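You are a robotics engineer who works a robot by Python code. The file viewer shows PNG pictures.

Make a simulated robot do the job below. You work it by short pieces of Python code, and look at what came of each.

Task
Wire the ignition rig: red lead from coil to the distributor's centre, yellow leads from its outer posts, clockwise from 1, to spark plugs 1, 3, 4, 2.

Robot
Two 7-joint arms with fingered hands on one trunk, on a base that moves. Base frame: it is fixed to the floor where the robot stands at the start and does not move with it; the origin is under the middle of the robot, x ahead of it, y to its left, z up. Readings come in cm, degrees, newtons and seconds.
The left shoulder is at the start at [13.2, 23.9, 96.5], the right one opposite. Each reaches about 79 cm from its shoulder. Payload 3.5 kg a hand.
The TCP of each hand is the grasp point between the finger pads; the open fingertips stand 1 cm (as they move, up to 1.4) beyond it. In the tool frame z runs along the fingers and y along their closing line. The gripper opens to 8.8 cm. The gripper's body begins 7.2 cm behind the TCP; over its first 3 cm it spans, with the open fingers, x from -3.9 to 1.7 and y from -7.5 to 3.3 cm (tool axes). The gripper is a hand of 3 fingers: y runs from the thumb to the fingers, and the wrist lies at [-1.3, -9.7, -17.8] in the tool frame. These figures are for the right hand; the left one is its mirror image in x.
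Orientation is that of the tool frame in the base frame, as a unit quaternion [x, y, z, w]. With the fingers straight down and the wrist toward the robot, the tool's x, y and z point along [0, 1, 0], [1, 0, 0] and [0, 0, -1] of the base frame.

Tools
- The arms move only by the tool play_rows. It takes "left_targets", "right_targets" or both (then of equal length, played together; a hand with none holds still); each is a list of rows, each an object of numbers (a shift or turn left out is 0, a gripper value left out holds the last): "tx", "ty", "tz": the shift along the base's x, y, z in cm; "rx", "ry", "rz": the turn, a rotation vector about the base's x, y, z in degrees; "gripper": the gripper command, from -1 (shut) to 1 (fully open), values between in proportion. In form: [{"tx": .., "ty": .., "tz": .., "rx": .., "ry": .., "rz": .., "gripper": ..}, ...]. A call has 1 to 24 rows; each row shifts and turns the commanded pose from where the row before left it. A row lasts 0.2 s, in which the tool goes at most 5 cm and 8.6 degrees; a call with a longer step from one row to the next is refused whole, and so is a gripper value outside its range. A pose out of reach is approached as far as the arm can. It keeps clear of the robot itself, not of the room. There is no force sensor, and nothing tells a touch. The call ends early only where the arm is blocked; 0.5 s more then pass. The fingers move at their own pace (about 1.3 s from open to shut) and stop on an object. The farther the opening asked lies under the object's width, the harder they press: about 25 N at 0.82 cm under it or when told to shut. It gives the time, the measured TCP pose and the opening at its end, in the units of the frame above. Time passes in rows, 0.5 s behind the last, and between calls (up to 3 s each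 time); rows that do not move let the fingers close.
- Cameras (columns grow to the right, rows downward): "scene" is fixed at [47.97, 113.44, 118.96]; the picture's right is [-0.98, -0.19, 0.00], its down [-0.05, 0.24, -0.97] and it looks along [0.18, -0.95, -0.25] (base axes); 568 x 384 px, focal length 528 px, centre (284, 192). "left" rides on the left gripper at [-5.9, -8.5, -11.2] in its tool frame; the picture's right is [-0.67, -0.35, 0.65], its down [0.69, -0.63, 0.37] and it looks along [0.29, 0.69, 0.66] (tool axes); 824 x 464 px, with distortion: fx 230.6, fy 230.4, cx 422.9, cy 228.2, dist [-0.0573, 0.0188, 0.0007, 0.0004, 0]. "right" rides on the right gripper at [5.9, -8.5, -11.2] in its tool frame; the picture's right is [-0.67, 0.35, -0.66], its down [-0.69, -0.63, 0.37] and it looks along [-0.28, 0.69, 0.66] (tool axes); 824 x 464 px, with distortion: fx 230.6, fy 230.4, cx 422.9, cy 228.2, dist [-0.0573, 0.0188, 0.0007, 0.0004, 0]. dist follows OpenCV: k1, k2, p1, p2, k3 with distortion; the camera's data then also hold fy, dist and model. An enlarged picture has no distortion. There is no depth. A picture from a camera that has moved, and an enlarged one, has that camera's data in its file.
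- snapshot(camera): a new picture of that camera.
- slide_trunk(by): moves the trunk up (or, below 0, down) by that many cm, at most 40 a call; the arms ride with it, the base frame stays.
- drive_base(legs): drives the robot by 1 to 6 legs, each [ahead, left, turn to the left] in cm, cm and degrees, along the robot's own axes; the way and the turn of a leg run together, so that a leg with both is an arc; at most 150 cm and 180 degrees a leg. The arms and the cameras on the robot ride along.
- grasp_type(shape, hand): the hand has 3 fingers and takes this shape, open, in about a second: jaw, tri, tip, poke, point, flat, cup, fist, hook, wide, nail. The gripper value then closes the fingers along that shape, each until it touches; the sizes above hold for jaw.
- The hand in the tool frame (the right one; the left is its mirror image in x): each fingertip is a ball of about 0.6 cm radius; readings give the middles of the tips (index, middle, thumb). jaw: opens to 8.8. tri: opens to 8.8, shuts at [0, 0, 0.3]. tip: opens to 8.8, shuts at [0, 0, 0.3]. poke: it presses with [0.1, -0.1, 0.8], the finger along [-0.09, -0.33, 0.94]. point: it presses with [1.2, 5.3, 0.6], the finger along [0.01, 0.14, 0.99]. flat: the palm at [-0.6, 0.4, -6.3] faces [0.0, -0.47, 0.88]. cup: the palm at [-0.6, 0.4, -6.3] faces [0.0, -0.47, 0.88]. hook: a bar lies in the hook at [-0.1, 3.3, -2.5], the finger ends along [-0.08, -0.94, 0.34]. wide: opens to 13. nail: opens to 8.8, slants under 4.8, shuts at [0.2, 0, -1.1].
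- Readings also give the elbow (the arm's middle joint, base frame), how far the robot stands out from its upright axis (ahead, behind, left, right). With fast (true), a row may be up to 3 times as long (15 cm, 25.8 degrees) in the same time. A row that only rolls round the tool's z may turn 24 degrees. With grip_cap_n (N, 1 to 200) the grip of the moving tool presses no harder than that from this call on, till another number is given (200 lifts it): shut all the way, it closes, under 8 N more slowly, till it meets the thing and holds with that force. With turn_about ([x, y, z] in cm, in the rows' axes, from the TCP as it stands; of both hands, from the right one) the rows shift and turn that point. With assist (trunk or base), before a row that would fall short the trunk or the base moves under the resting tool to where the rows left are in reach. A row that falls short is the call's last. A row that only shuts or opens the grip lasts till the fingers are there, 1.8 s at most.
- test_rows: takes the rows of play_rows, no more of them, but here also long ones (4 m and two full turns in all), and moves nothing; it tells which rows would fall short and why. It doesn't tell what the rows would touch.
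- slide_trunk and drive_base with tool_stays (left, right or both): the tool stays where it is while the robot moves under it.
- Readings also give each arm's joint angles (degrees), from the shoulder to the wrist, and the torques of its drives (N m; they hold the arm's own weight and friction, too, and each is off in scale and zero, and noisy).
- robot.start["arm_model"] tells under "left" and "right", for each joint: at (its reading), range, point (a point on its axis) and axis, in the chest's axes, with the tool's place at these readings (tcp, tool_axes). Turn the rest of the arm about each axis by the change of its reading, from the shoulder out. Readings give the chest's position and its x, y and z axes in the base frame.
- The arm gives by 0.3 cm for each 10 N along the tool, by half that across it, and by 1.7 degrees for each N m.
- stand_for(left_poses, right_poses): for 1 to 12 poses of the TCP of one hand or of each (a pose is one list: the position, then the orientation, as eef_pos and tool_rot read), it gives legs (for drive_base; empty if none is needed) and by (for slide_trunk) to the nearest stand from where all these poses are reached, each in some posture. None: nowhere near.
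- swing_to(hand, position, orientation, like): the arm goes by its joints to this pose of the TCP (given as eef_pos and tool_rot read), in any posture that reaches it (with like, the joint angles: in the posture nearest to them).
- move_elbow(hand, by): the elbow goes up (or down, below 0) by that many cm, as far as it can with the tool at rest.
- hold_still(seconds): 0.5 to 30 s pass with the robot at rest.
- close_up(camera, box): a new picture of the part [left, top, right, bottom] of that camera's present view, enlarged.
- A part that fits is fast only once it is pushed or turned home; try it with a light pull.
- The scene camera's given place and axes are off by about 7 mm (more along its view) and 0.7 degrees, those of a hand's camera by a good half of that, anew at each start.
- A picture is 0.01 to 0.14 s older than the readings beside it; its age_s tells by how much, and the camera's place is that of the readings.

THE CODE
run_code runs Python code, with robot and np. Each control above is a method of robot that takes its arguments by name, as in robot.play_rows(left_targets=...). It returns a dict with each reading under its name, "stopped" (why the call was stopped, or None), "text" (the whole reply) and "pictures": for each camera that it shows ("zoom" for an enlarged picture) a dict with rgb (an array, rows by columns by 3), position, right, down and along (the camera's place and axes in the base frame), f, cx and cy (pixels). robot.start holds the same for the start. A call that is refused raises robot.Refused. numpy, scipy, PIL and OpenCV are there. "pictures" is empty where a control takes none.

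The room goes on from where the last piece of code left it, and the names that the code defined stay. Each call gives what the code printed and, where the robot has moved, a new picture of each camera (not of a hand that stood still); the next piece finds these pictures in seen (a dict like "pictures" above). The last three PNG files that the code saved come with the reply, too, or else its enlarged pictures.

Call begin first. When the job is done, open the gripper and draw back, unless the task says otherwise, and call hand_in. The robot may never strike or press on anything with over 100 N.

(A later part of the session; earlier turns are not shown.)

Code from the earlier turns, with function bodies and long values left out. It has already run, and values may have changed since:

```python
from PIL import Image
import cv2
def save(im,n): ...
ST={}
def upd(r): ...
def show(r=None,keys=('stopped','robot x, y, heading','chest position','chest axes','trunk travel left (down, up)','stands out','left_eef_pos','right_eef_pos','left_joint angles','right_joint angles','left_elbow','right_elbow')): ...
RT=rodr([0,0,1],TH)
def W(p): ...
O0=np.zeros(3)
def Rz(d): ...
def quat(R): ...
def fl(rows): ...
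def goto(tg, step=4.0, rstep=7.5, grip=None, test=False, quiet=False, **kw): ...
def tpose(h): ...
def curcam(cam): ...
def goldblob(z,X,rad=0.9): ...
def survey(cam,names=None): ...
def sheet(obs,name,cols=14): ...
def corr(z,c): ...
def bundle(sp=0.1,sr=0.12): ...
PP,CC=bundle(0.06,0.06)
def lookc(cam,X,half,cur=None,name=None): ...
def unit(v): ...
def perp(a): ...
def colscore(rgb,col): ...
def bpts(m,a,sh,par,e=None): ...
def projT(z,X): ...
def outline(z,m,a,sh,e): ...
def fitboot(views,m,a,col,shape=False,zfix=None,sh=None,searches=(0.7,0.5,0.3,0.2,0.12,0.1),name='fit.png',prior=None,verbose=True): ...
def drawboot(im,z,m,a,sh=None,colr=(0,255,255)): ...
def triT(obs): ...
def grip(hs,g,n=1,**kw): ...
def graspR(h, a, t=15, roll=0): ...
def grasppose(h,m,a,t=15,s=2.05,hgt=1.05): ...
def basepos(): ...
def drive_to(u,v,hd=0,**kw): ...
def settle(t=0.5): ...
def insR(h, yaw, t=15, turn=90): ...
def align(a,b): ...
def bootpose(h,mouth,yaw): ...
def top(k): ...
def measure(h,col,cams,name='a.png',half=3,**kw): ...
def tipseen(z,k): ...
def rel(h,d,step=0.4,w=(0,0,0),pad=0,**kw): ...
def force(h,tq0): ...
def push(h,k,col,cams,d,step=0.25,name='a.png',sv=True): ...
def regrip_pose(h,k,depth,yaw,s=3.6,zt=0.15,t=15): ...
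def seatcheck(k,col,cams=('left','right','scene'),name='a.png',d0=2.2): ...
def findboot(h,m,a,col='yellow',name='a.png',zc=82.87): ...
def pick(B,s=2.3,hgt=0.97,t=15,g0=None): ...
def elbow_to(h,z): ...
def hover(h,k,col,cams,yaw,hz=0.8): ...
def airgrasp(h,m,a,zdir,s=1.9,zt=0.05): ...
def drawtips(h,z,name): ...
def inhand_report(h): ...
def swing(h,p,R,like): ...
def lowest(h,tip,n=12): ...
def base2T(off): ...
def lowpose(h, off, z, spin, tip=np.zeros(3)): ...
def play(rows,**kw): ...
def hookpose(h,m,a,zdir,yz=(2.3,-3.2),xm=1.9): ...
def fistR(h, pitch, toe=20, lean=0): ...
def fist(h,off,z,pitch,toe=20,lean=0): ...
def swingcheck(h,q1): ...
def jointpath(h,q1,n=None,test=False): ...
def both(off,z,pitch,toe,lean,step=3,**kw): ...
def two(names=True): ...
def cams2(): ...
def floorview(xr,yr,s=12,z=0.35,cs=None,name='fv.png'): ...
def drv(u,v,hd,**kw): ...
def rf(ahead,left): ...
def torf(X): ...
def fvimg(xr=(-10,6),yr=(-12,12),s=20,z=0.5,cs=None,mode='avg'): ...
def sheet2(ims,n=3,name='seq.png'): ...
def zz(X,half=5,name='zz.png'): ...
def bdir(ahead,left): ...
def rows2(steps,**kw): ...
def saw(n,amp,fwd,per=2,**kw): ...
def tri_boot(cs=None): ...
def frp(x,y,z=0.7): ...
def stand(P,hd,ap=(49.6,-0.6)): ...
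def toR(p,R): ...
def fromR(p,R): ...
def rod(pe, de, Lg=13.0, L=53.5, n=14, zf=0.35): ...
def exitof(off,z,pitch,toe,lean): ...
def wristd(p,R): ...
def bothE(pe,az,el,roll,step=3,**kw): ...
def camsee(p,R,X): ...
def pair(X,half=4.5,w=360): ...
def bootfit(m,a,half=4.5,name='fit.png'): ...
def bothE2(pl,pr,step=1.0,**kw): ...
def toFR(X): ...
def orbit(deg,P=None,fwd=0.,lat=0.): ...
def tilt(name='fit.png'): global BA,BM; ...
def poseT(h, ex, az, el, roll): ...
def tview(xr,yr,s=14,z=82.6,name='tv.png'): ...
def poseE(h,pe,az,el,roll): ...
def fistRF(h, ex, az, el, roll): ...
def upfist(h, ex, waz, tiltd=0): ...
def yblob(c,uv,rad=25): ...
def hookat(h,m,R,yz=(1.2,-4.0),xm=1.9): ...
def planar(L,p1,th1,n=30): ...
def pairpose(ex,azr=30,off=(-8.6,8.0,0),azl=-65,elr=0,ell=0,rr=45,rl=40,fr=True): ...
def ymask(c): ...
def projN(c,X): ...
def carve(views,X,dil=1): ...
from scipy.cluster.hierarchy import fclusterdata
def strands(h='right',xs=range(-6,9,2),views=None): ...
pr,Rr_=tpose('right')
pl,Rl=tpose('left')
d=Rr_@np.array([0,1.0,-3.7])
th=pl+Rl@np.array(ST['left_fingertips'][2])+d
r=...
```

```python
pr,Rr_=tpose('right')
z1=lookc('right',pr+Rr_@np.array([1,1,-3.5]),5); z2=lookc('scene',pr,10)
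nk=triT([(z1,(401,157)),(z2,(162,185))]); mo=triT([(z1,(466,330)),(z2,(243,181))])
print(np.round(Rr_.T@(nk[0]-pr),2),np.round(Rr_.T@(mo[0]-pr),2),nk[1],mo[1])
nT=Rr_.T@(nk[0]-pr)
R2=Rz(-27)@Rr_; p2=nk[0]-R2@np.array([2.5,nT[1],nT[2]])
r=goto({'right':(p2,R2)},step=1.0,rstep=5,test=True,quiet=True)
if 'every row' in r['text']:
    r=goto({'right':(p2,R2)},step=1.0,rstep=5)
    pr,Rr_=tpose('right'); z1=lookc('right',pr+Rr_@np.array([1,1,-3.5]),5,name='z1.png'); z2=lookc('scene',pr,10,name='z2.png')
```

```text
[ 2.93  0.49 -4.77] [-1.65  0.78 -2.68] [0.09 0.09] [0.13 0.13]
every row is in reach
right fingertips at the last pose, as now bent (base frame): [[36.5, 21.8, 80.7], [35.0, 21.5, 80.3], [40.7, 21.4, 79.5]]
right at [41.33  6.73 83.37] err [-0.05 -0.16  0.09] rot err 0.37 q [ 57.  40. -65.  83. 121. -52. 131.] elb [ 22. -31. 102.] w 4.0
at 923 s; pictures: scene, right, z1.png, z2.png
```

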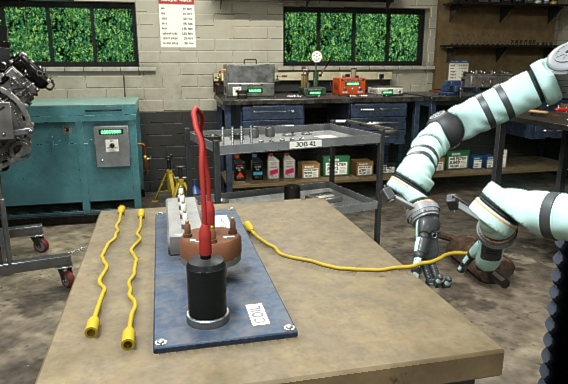

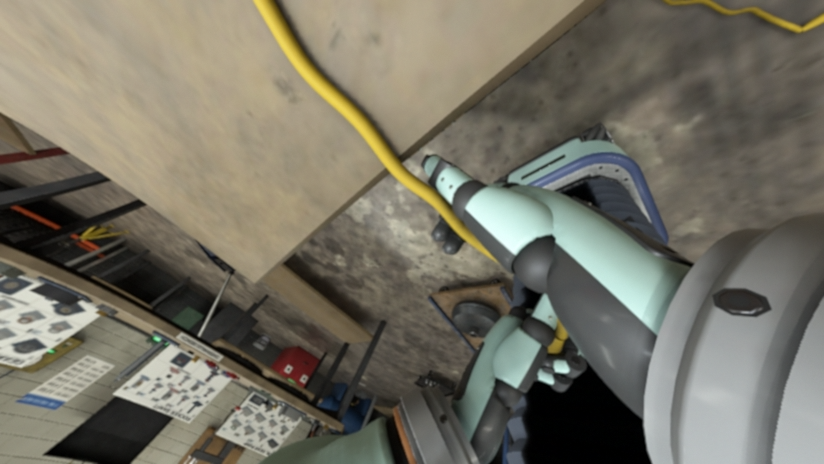

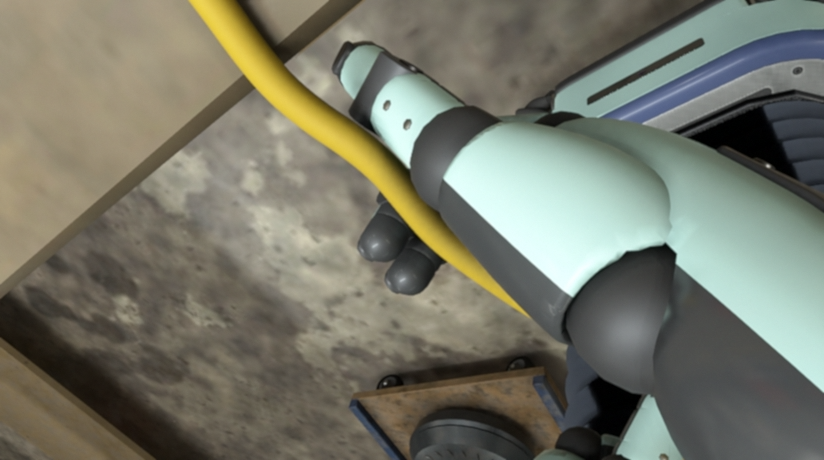

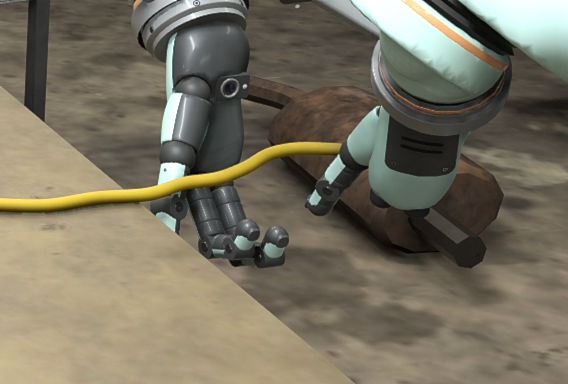

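```python
pr,Rr_=tpose('right')
r=goto({'right':(pr+[0,-7,-0.5],Rr_)},step=2,quiet=True)
r=goto({'right':(pr+[-8,-20,2],Rr_)},step=3,quiet=True)
r=goto({'left':fistRF('left',[50,6,112],-60,-5,-30)},step=2.5,quiet=True)
r=goto({'left':fistRF('left',[56,4,133],-80,0,-75)},step=2.5)
settle(0.5)
```

```text
left at [ 50.33  13.26 128.94] err [-0.   -0.1   0.06] rot err 0.21 q [ 114.   47.  -64.   98.   83. -117.  117.] elb [ 25.  38. 131.] w 0.03
at 933 s; pictures: scene, right, left
```

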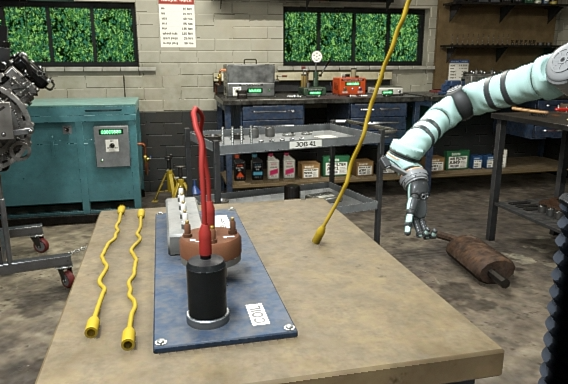

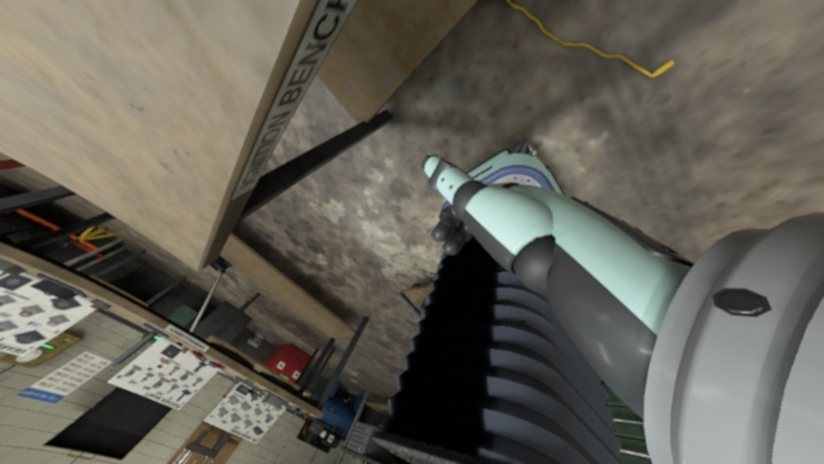

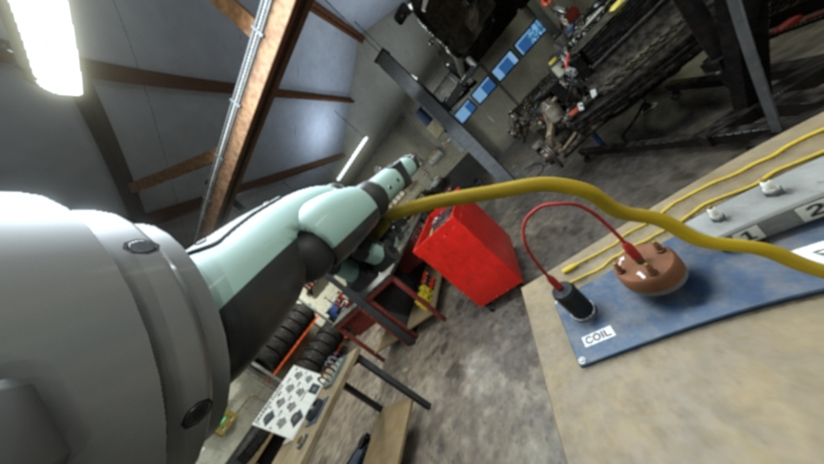

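```python
r=goto({'left':fistRF('left',[58,-8,137],-80,0,-80)},step=1.5,quiet=True)
r=goto({'left':fistRF('left',[56,-6,144],-80,0,-85)},step=1.0,quiet=True)
settle(1.0)
upd(robot.drive_base(legs=[[-24,0,0]])); print(basepos())
r=goto({'left':fistRF('left',[50,2,141],-80,0,-85),'right':upfist('right',[46,-20,88],-140)},step=2.0)
settle(14)
```

```text
(np.float64(-30.96172643721488), np.float64(6.13477758578656), -0.10000000000000142)
left at [ 21.43  10.8  137.46] err [-0.08 -0.05  0.13] rot err 0.25 q [ 122.   45.  -61.  101.   87. -129.  123.] elb [  0.  36. 135.] w 0.03
right at [15.14 -9.23 85.67] err [-0.15  0.03  0.  ] rot err 0.25 q [  3.  23.  -8.  96. 124. -38.   7.] elb [-26. -30.  88.] w 4.0
at 959 s; pictures: scene, right, left
```

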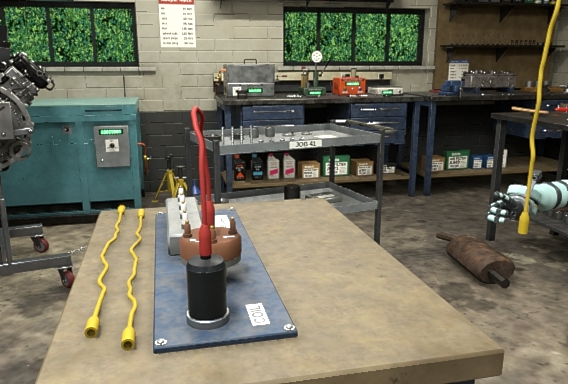

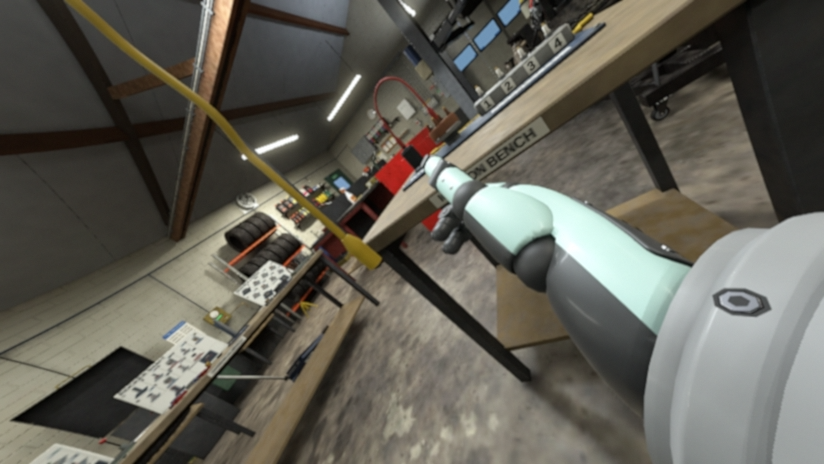

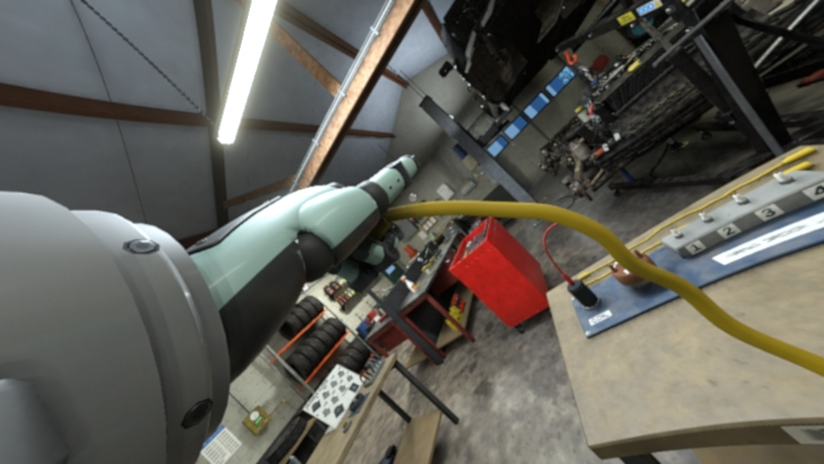

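```python
def hangfit(h,uvh,uvs):
    c=corr(curcam(h),CC[h]); sc=corr(curcam('scene'),CC['scene'])
    X=triT([(c,yblob(c,uvh,40)),(sc,yblob(sc,uvs,18))]); print(X)
    Z=[lookc(h,X[0],4),lookc('scene',X[0],5)]
    return fitboot(Z,X[0]-[0,0,1.7],np.array([0,0,-1.]),'y',searches=(1.0,0.7,0.5,0.3,0.2,0.12))
bm,ba=hangfit('right',(362,253),(523,225))
_,Rh=upfist('right',[0,0,0],-140)
r=goto({'right':hookat('right',bm,Rh,(-3.5,-1.6))},quiet=True)
r=goto({'right':hookat('right',bm,Rh,(1.3,-4.1))},step=1.0); settle(0.5)
z=lookc('right',bm+[0,0,2],5,name='z0.png')
r=grip(['right'],-1,3,grip_cap_n=12); settle(4.0); print(ST['right_fingertips'])
z=lookc('right',bm+[0,0,2],5,name='z1.png')
```

```text
(array([20.31, -1.25, 87.69]), array([0.01, 0.01]))
mouth [20.15 -0.54 85.83] axis [-0.003, 0.011, -1.0] n [6, 81] med 0.019 sd [0.04, 0.049, 0.008, 0.018, 0.015] 
right at [19.39  3.85 87.56] err [-0.11  0.13 -0.17] rot err 0.20 q [ 16.  18. -25.  93. 100. -17.  18.] elb [-19. -26.  87.] w 4.0
[[0.51, -0.4, -4.82], [-0.93, -0.41, -5.36], [3.7, 4.3, -3.6]]
at 974 s; pictures: scene, right, fit.png, z0.png, z1.png
```

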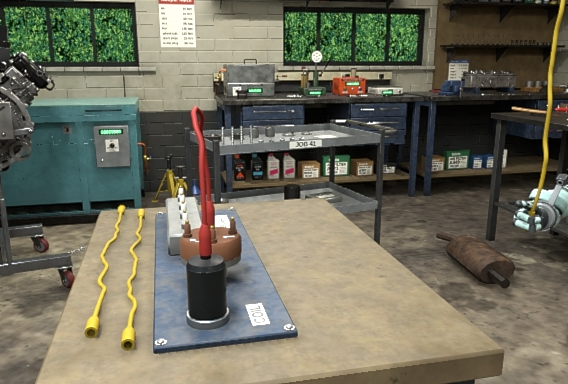

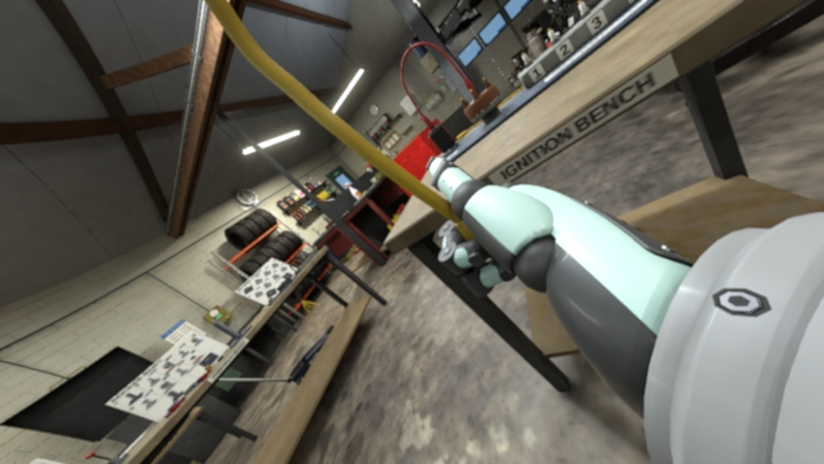

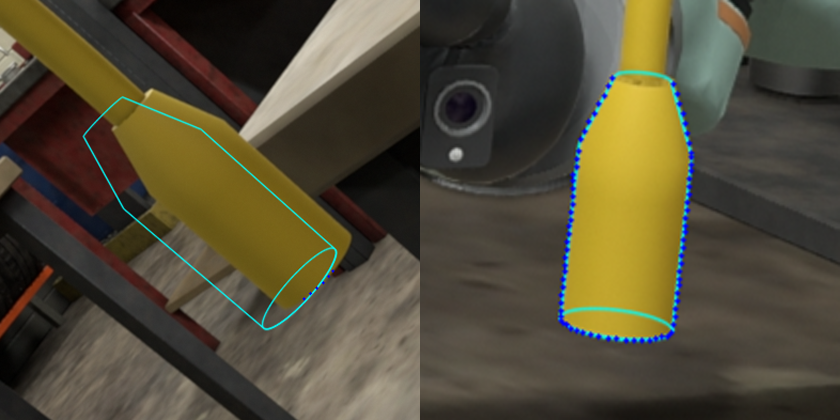

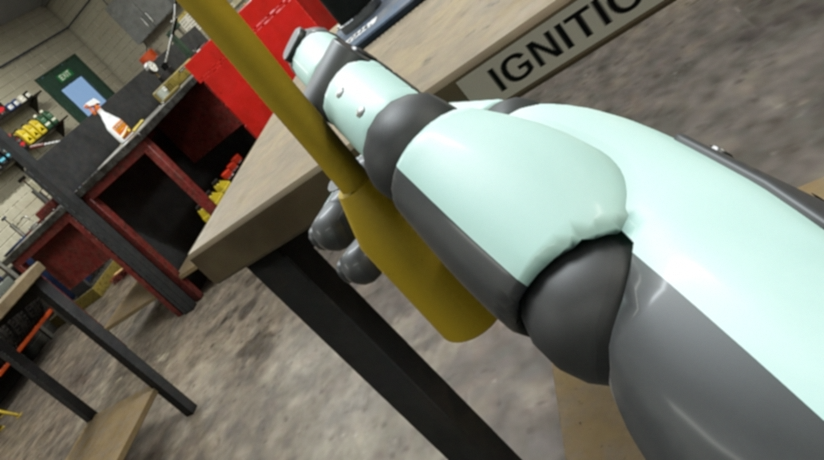

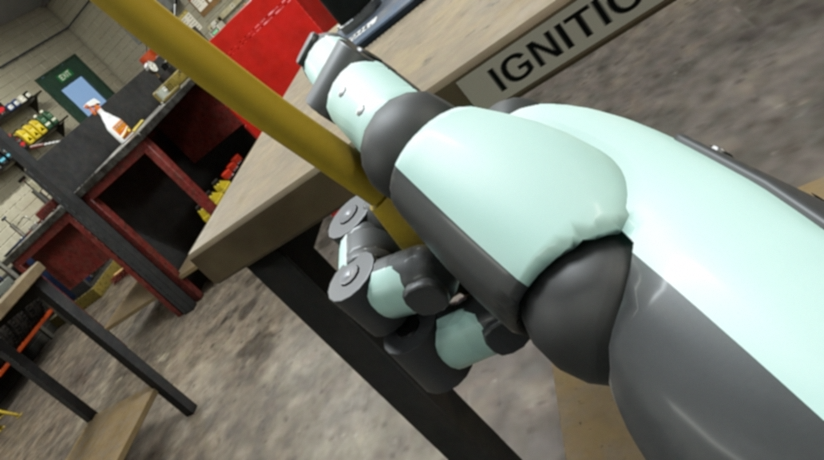

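```python
r=goto({'right':upfist('right',[50,-8,92],-140),'left':fistRF('left',[52,12,118],-50,-10,-55)},quiet=True)
tg={'left':fistRF('left',[48,12,101],-15,10,40),'right':fistRF('right',[55,-12,101],15,10,45)}
r=goto(tg,test=True,quiet=True)
assert 'every row' in r['text']
r=goto(tg)
r=goto(pairpose([57,-4,106],elr=12,ell=12),step=2.5); settle(0.5)
print(ST['left_fingertips'],ST['right_fingertips'])
z=lookc('scene',np.array([35,8,95.]),22,name='z2.png')
```

```text
every row is in reach
left fingertips at the last pose, as now bent (base frame): [[6.6, 23.5, 101.9], [5.2, 23.7, 101.6], [11.1, 23.1, 97.7]]
right fingertips at the last pose, as now bent (base frame): [[23.1, 2.6, 101.9], [22.4, 1.3, 101.5], [25.6, 6.2, 97.7]]
left at [ 13.73  13.82 100.28] err [ 0.05 -0.3  -0.04] rot err 0.43 q [ 70.  67. -63. 107. 136. -64. 130.] elb [ -4.  52. 115.] w 0.03
right at [ 20.49  -1.98 100.68] err [-0.1   0.04 -0.04] rot err 0.40 q [ 56.  46. -33.  87. 133. -93. 137.] elb [ -2. -34. 105.] w 0.01
right at [ 21.74   4.79 105.81] err [ 0.03 -0.17  0.17] rot err 0.13 q [  73.   35.  -39.   68.  144. -106.  132.] elb [  4. -26. 109.] w 0.01
left at [ 10.25   2.41 105.3 ] err [0.16 0.28 0.06] rot err 0.21 q [ 82.  48. -64. 100. 142. -74. 131.] elb [  3.  43. 116.] w 0.03
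[[-0.59, -0.56, -5.27], [0.82, -0.51, -5.66], [-4.14, 4.09, -3.47]] [[0.6, -0.55, -5.18], [-0.82, -0.51, -5.72], [4.09, 4.04, -3.53]]
at 984 s; pictures: scene, right, left, z2.png
```

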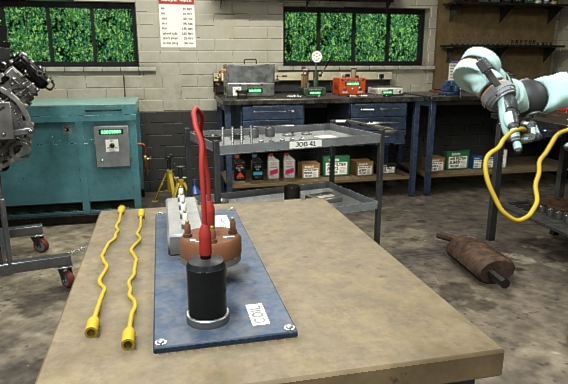

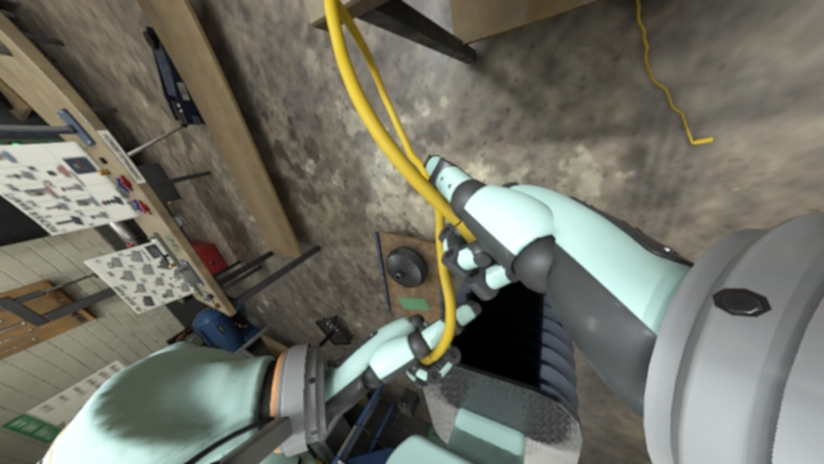

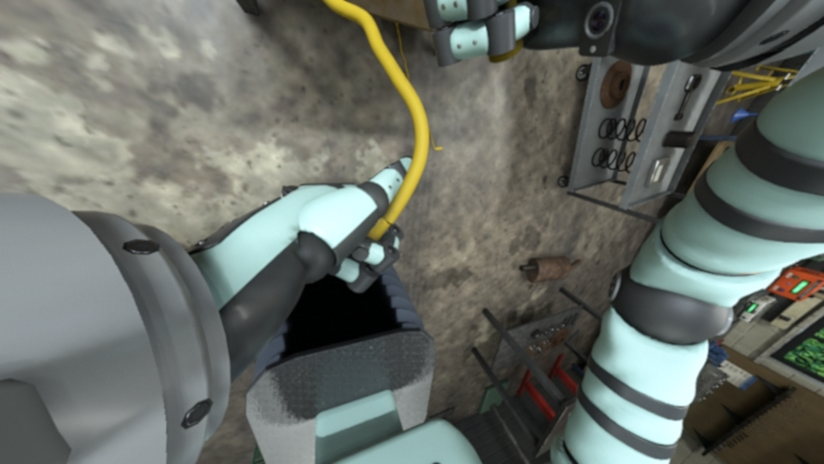

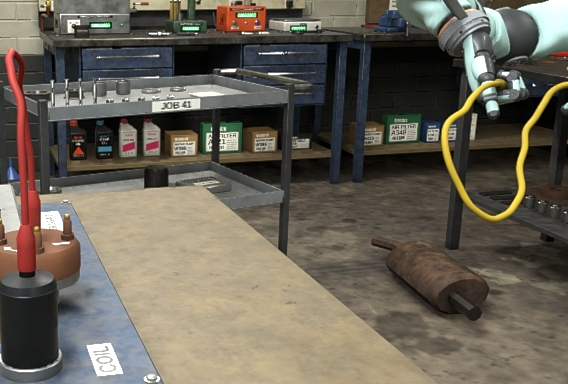

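```python
drv(0,6,0)
r=goto(pairpose([56,-4,99],elr=12,ell=12),step=2,quiet=True)
upd(robot.drive_base(legs=[[-5,0,0]]))
r=goto(pairpose([55,-4,94],elr=8,ell=8),step=1.5,quiet=True)
upd(robot.drive_base(legs=[[-3,0,0]]))
r=goto(pairpose([54,-4,89.5],elr=0,ell=0),step=1.5,quiet=True)
r=goto(pairpose([43.5,2,88],off=(-8.6,8.5,0.5),fr=False),step=1.2,quiet=True)
r=goto(pairpose([43.5,2,83.5],off=(-8.6,8.5,0.7),fr=False),step=1.0); settle(0.5)
strands()
```

```text
base [-0.9  6.   0.1] None
right at [38.89  4.91 83.58] err [-0.24  0.01 -0.05] rot err 0.17 q [ 56.  26. -47.  60. 132. -98. 118.] elb [ 21. -25.  99.] w 0.01
left at [27.07  2.52 83.77] err [-0.14 -0.04 -0.15] rot err 0.35 q [ 64.  38. -77.  93. 128. -66. 123.] elb [ 23.  41. 104.] w 0.03
-6 [([-0.9, 2.5], 33)]
-4 [([-0.7, 0.7], 38)]
-2 [([4.8, -1.5], 24), ([-0.2, 0.2], 39)]
0 [([6.2, -0.5], 113), ([0.1, 0.5], 42)]
2 [([7.1, 0.3], 70), ([0.4, 0.8], 39), ([0.2, -4.8], 25)]
4 [([7.2, 0.5], 58), ([1.0, 1.2], 54), ([-1.7, -2.7], 11), ([0.5, -4.5], 25)]
6 [([7.0, 0.4], 57), ([0.9, 2.3], 44), ([-2.1, -2.1], 39), ([0.3, -4.5], 32)]
8 [([6.7, 0.1], 60), ([1.5, 3.6], 84), ([-2.2, -1.5], 23), ([0.4, -4.6], 34)]
at 1000 s; pictures: scene, right, left, 1732_zoom.png
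```

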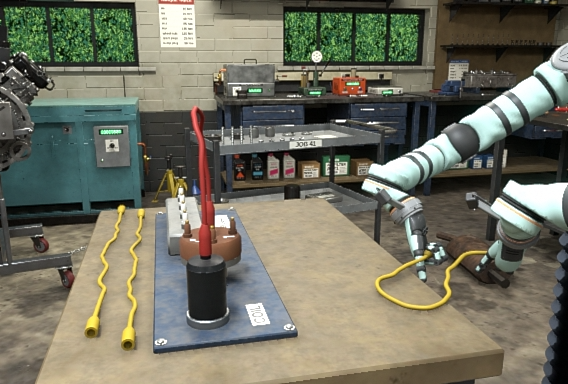

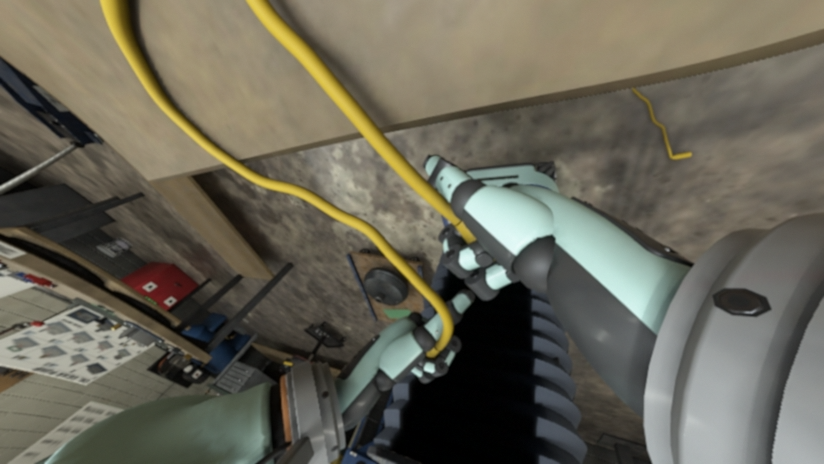

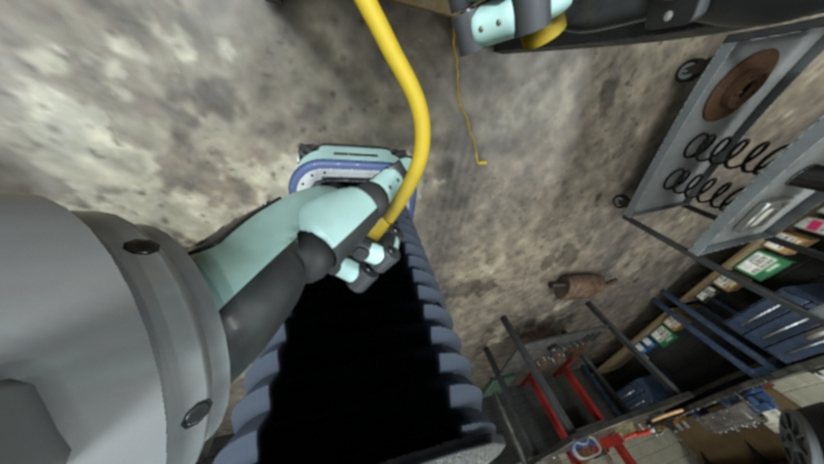

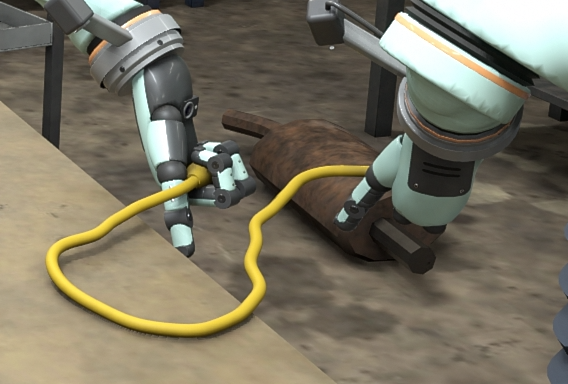

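```python
import inspect
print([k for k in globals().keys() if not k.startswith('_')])
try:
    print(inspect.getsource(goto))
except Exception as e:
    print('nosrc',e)
show()
print(basepos())
for h in ['left','right']:
    p,R=tpose(h); print(h,np.round(p,2)); print(np.round(R,3))
```

```text
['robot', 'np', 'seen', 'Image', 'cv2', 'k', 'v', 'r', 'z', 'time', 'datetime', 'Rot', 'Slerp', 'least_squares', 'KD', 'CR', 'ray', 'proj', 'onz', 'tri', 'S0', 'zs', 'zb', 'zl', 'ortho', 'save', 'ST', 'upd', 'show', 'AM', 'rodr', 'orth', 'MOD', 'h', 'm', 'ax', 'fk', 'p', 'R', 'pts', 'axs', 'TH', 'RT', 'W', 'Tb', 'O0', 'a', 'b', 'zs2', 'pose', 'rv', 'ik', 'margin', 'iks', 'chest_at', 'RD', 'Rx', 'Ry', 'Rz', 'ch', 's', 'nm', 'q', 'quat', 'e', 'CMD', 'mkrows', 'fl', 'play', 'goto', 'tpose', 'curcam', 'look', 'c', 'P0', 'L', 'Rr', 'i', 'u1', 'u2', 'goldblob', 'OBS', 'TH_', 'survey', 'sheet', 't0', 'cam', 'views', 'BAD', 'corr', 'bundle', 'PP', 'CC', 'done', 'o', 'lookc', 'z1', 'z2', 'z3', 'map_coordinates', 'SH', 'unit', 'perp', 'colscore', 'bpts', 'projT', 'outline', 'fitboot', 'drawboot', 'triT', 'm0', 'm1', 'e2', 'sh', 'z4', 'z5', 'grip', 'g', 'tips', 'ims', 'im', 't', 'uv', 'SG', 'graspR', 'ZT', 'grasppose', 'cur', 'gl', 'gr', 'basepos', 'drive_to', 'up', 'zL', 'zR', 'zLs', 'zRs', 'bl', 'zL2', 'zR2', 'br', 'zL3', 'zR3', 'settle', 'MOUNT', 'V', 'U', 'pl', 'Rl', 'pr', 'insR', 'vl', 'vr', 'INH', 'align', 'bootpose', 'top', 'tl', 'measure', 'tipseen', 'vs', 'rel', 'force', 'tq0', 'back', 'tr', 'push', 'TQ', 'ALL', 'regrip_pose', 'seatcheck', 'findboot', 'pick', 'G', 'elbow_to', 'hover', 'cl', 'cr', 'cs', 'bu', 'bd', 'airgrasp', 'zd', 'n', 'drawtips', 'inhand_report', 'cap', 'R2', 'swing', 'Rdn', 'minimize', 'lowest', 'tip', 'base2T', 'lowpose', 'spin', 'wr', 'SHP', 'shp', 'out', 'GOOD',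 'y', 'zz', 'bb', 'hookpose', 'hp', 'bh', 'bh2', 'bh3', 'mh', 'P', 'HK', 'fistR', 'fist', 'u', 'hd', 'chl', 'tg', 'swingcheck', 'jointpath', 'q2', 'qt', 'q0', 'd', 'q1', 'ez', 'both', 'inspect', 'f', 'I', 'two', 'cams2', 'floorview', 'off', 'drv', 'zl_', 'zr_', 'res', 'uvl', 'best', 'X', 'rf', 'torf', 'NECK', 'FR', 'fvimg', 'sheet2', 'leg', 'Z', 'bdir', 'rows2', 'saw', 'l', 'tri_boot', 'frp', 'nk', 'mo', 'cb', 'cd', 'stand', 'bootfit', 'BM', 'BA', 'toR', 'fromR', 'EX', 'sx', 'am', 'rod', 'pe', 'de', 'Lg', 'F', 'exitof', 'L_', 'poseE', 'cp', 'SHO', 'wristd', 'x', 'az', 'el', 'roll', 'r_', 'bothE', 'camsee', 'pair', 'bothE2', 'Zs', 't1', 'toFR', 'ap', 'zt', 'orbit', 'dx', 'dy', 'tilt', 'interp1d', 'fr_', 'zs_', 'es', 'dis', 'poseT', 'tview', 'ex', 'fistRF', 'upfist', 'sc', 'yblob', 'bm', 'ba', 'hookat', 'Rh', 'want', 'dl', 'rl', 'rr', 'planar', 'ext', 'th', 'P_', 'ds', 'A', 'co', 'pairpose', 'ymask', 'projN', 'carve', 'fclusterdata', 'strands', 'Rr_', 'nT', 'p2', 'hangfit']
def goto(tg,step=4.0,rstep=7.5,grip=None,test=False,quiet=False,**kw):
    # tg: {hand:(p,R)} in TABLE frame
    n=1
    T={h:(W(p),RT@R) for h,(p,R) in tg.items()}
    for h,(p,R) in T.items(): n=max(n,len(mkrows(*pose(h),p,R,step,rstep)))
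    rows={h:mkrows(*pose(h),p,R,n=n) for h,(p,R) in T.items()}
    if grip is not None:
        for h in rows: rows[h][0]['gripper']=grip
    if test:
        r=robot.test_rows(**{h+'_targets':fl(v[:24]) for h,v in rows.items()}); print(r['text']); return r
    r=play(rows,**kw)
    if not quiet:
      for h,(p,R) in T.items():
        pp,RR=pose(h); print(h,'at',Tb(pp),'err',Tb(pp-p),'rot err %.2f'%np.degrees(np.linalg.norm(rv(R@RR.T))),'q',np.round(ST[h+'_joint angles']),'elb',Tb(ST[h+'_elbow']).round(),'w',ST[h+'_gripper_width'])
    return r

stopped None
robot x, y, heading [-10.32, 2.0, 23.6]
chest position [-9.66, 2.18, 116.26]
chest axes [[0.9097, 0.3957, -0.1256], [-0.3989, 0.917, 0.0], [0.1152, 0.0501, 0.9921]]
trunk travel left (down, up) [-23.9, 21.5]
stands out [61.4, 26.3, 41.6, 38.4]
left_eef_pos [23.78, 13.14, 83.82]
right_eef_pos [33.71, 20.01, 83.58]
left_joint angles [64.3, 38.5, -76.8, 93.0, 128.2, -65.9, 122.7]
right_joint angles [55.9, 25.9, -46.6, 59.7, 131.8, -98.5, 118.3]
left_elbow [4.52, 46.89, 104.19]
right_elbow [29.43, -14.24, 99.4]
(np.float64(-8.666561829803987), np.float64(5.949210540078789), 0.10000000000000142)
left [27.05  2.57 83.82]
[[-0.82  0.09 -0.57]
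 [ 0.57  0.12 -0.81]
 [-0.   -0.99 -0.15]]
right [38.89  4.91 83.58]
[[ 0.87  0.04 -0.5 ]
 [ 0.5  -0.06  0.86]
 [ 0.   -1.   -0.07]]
at 1000 s; pictures: none, as the robot has not moved
```

```python
a_=robot.snapshot(camera='right')['pictures']['right']['rgb']; b_=robot.snapshot(camera='left')['pictures']['left']['rgb']
Image.fromarray(np.vstack([a_,b_])).save('both.png')
```

```text
at 1000 s; pictures: both.png
```

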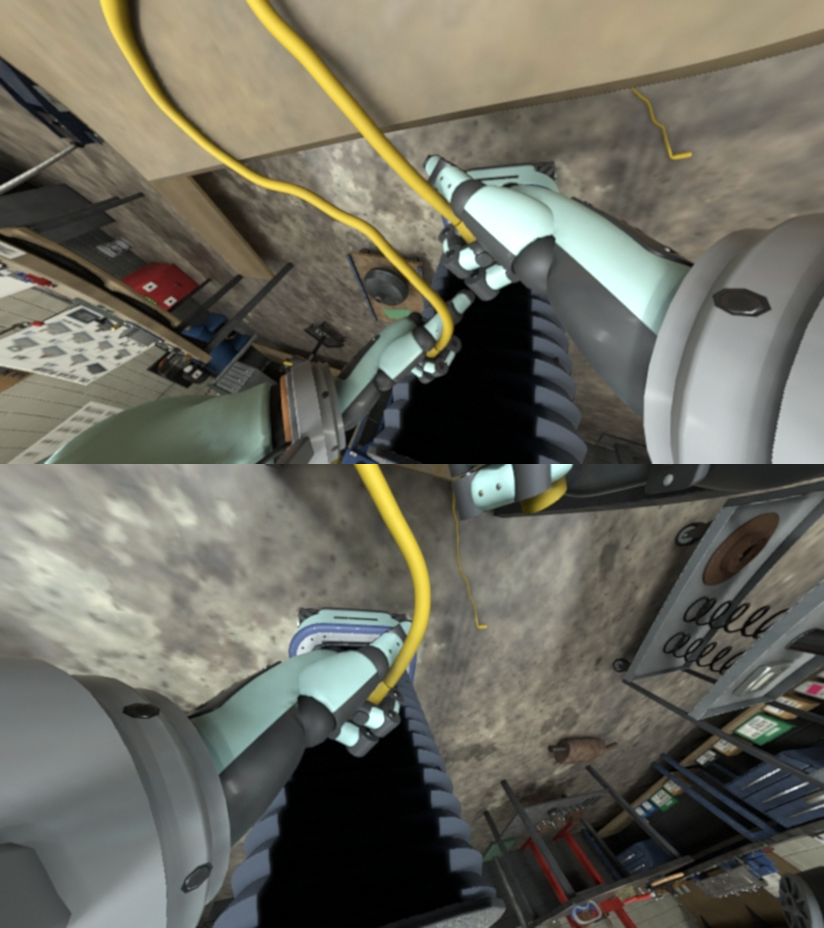

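```python
pr_,Rr_=tpose('right'); pl_,Rl_=tpose('left')
ims=[]
def shot():
    p,R=tpose('right'); z=lookc('right',p+R@np.array([0,1,-3.]),7)['rgb']; h_,w_=z.shape[:2]; m=min(h_,w_)
    ims.append(cv2.resize(z[(h_-m)//2:(h_+m)//2,(w_-m)//2:(w_+m)//2],(400,400),interpolation=cv2.INTER_AREA))
shot()
grip(['right'],1,2); shot()
goto({'left':(pl_+Rr_@np.array([0,0.2,-3.8]),Rl_)},step=2,quiet=True); shot()
goto({'left':(pl_+Rr_@np.array([0,1.2,-4.6]),Rl_),'right':(pr_+np.array([0,0,0.4]),Rr_)},step=1,quiet=True); shot()
grip(['right'],-1,3,grip_cap_n=12); shot()
settle(4); shot()
sheet2(ims,3)
print(ST['right_gripper_width'])
```

```text
0.0
at 1010 s; pictures: scene, right, left, seq.png
```

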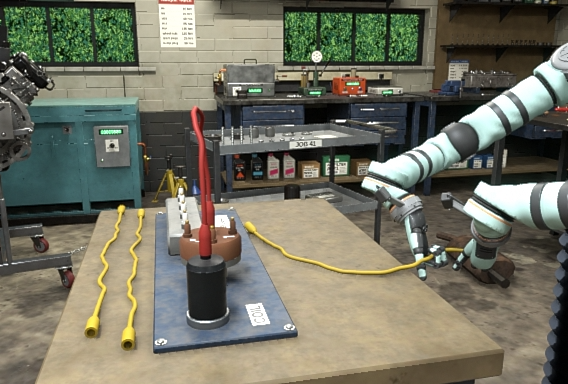

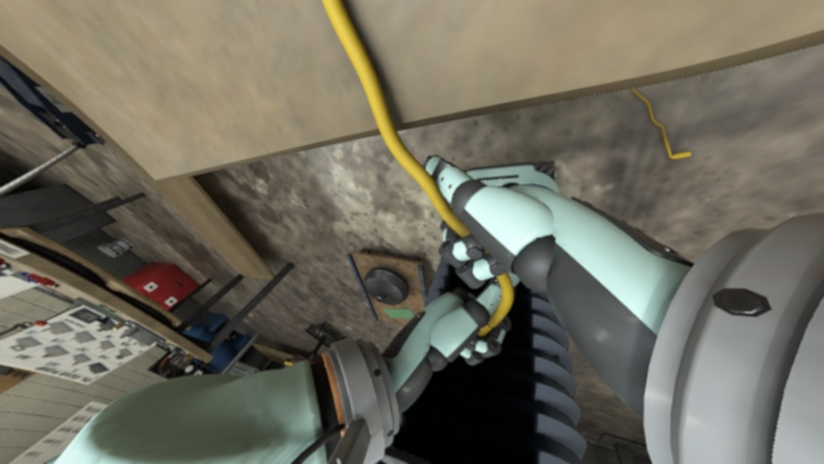

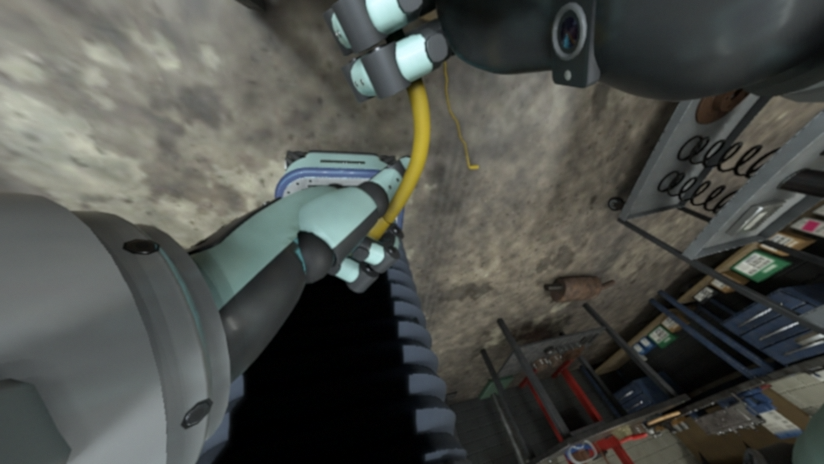

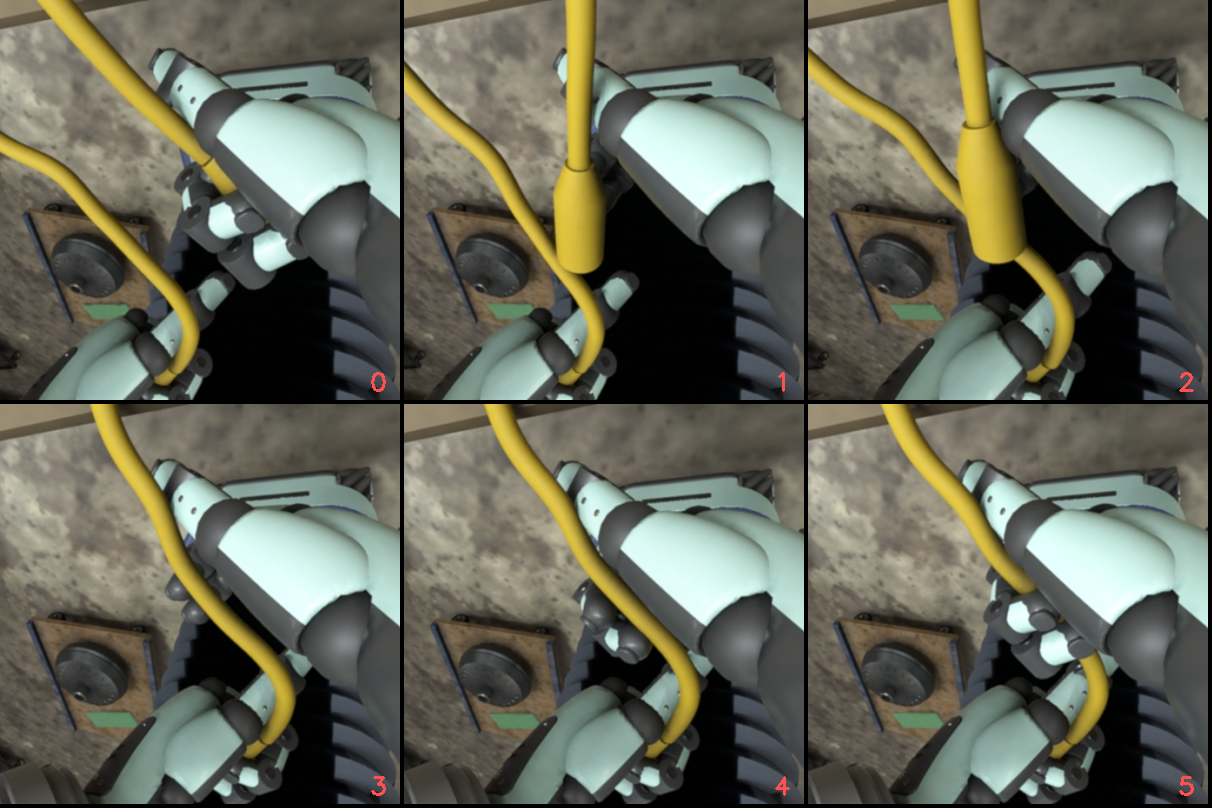

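```python
print({k:v for k,v in ST.items() if 'tip' in k})
pr_,Rr_=tpose('right'); pl_,Rl_=tpose('left')
s0=robot.snapshot(camera='scene')['pictures']['scene']['rgb']
rel('left',-Rr_[:,0]*3+np.array([0,0.5,0]),step=0.5); settle(0.5)
s1=robot.snapshot(camera='scene')['pictures']['scene']['rgb']
save(cv2.resize(np.vstack([s0[190:310,220:520],s1[190:310,220:520]]),None,fx=3,fy=3,interpolation=cv2.INTER_CUBIC),'cmp.png')
```

```text
{'left_fingertips': [[-0.59, -0.56, -5.27], [0.82, -0.51, -5.66], [-4.14, 4.09, -3.47]], 'right_fingertips': [[0.68, 0.08, -4.72], [-0.8, 0.09, -4.92], [3.97, 4.1, -3.48]]}
at 1012 s; pictures: scene, right, left, cmp.png
```

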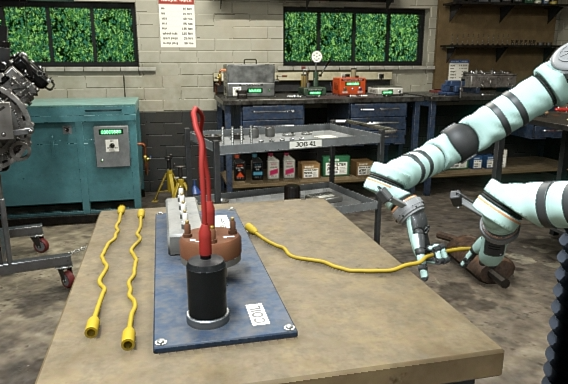

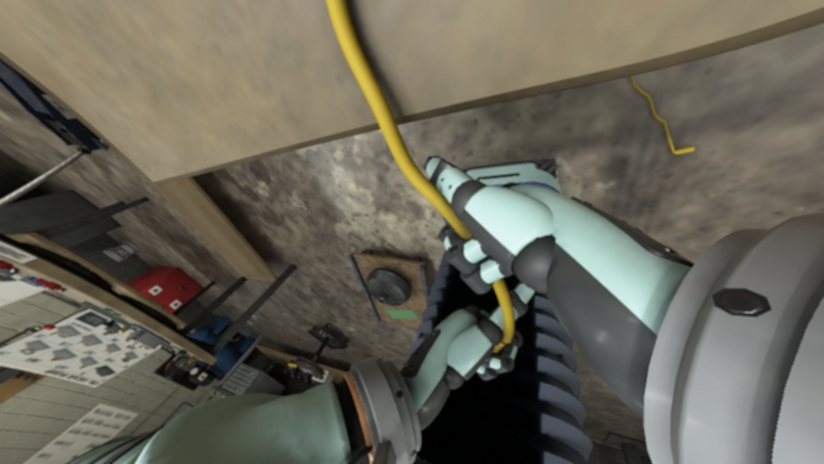

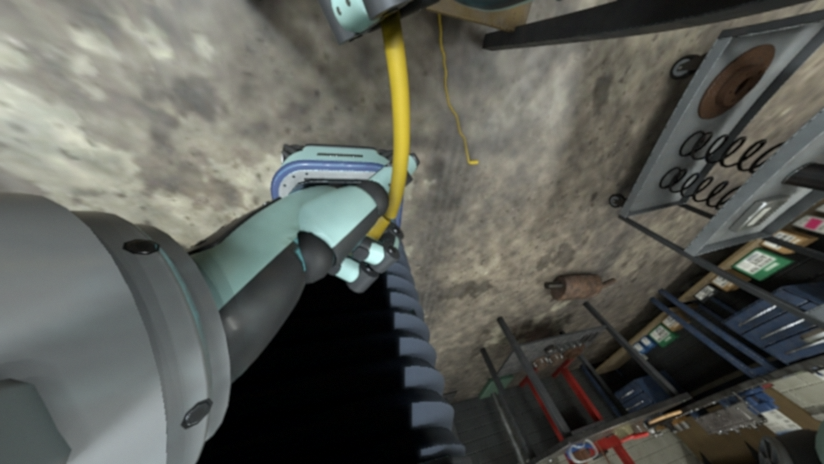

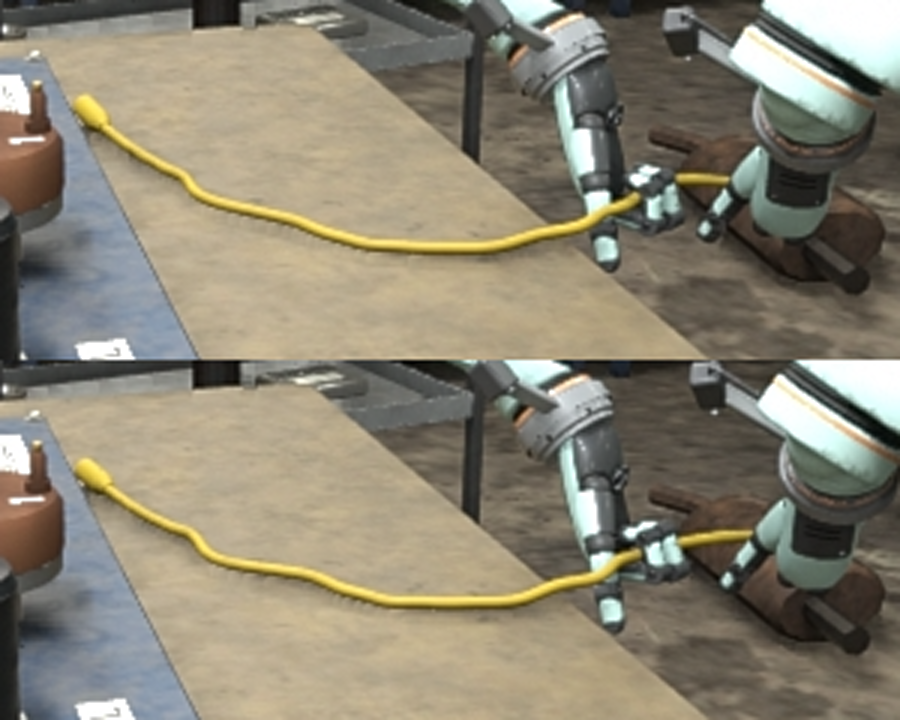

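```python
pr_,Rr_=tpose('right')
rel('left',Rr_[:,0]*1.5,step=0.5)
ims=[]
def shot(h='right',cam=None,half=6,w=300):
    p,R=tpose(h); z=lookc(cam or h,p+R@np.array([0,1,-3.5]),half)['rgb']; h_,w_=z.shape[:2]; m=min(h_,w_)
    ims.append(cv2.resize(z[(h_-m)//2:(h_+m)//2,(w_-m)//2:(w_+m)//2],(w,w),interpolation=cv2.INTER_AREA))
for g in [-0.8,-0.6,-0.4,-0.2,0.0,0.3,0.6,1.0]:
    grip(['right'],g,3); settle(0.5); print(g,ST['right_fingertips'],ST['right_gripper_width']); shot()
sheet2(ims,4)
```

```text
-0.8 [[0.58, 0.24, -4.15], [-0.91, 0.18, -4.01], [4.3, 3.94, -3.47]] 0.37
-0.6 [[0.64, 0.41, -3.78], [-0.96, 0.43, -3.64], [4.05, 4.06, -3.54]] 0.8
-0.4 [[0.61, 0.75, -3.42], [-0.87, 0.73, -3.16], [4.17, 3.98, -3.44]] 1.22
-0.2 [[0.59, 0.85, -3.1], [-0.92, 0.91, -2.78], [4.24, 4.1, -3.47]] 1.63
0.0 [[0.54, 0.98, -2.76], [-0.88, 0.99, -2.37], [4.12, 3.95, -3.54]] 2.0
0.3 [[0.56, 1.41, -2.28], [-0.93, 1.5, -1.9], [4.1, 4.09, -3.52]] 2.59
0.6 [[0.74, 1.89, -1.86], [-0.93, 2.09, -1.38], [3.93, 4.13, -3.45]] 3.15
1.0 [[0.69, 2.81, -1.38], [-0.97, 3.09, -0.89], [4.14, 4.09, -3.56]] 3.98
at 1027 s; pictures: scene, right, left, seq.png
```

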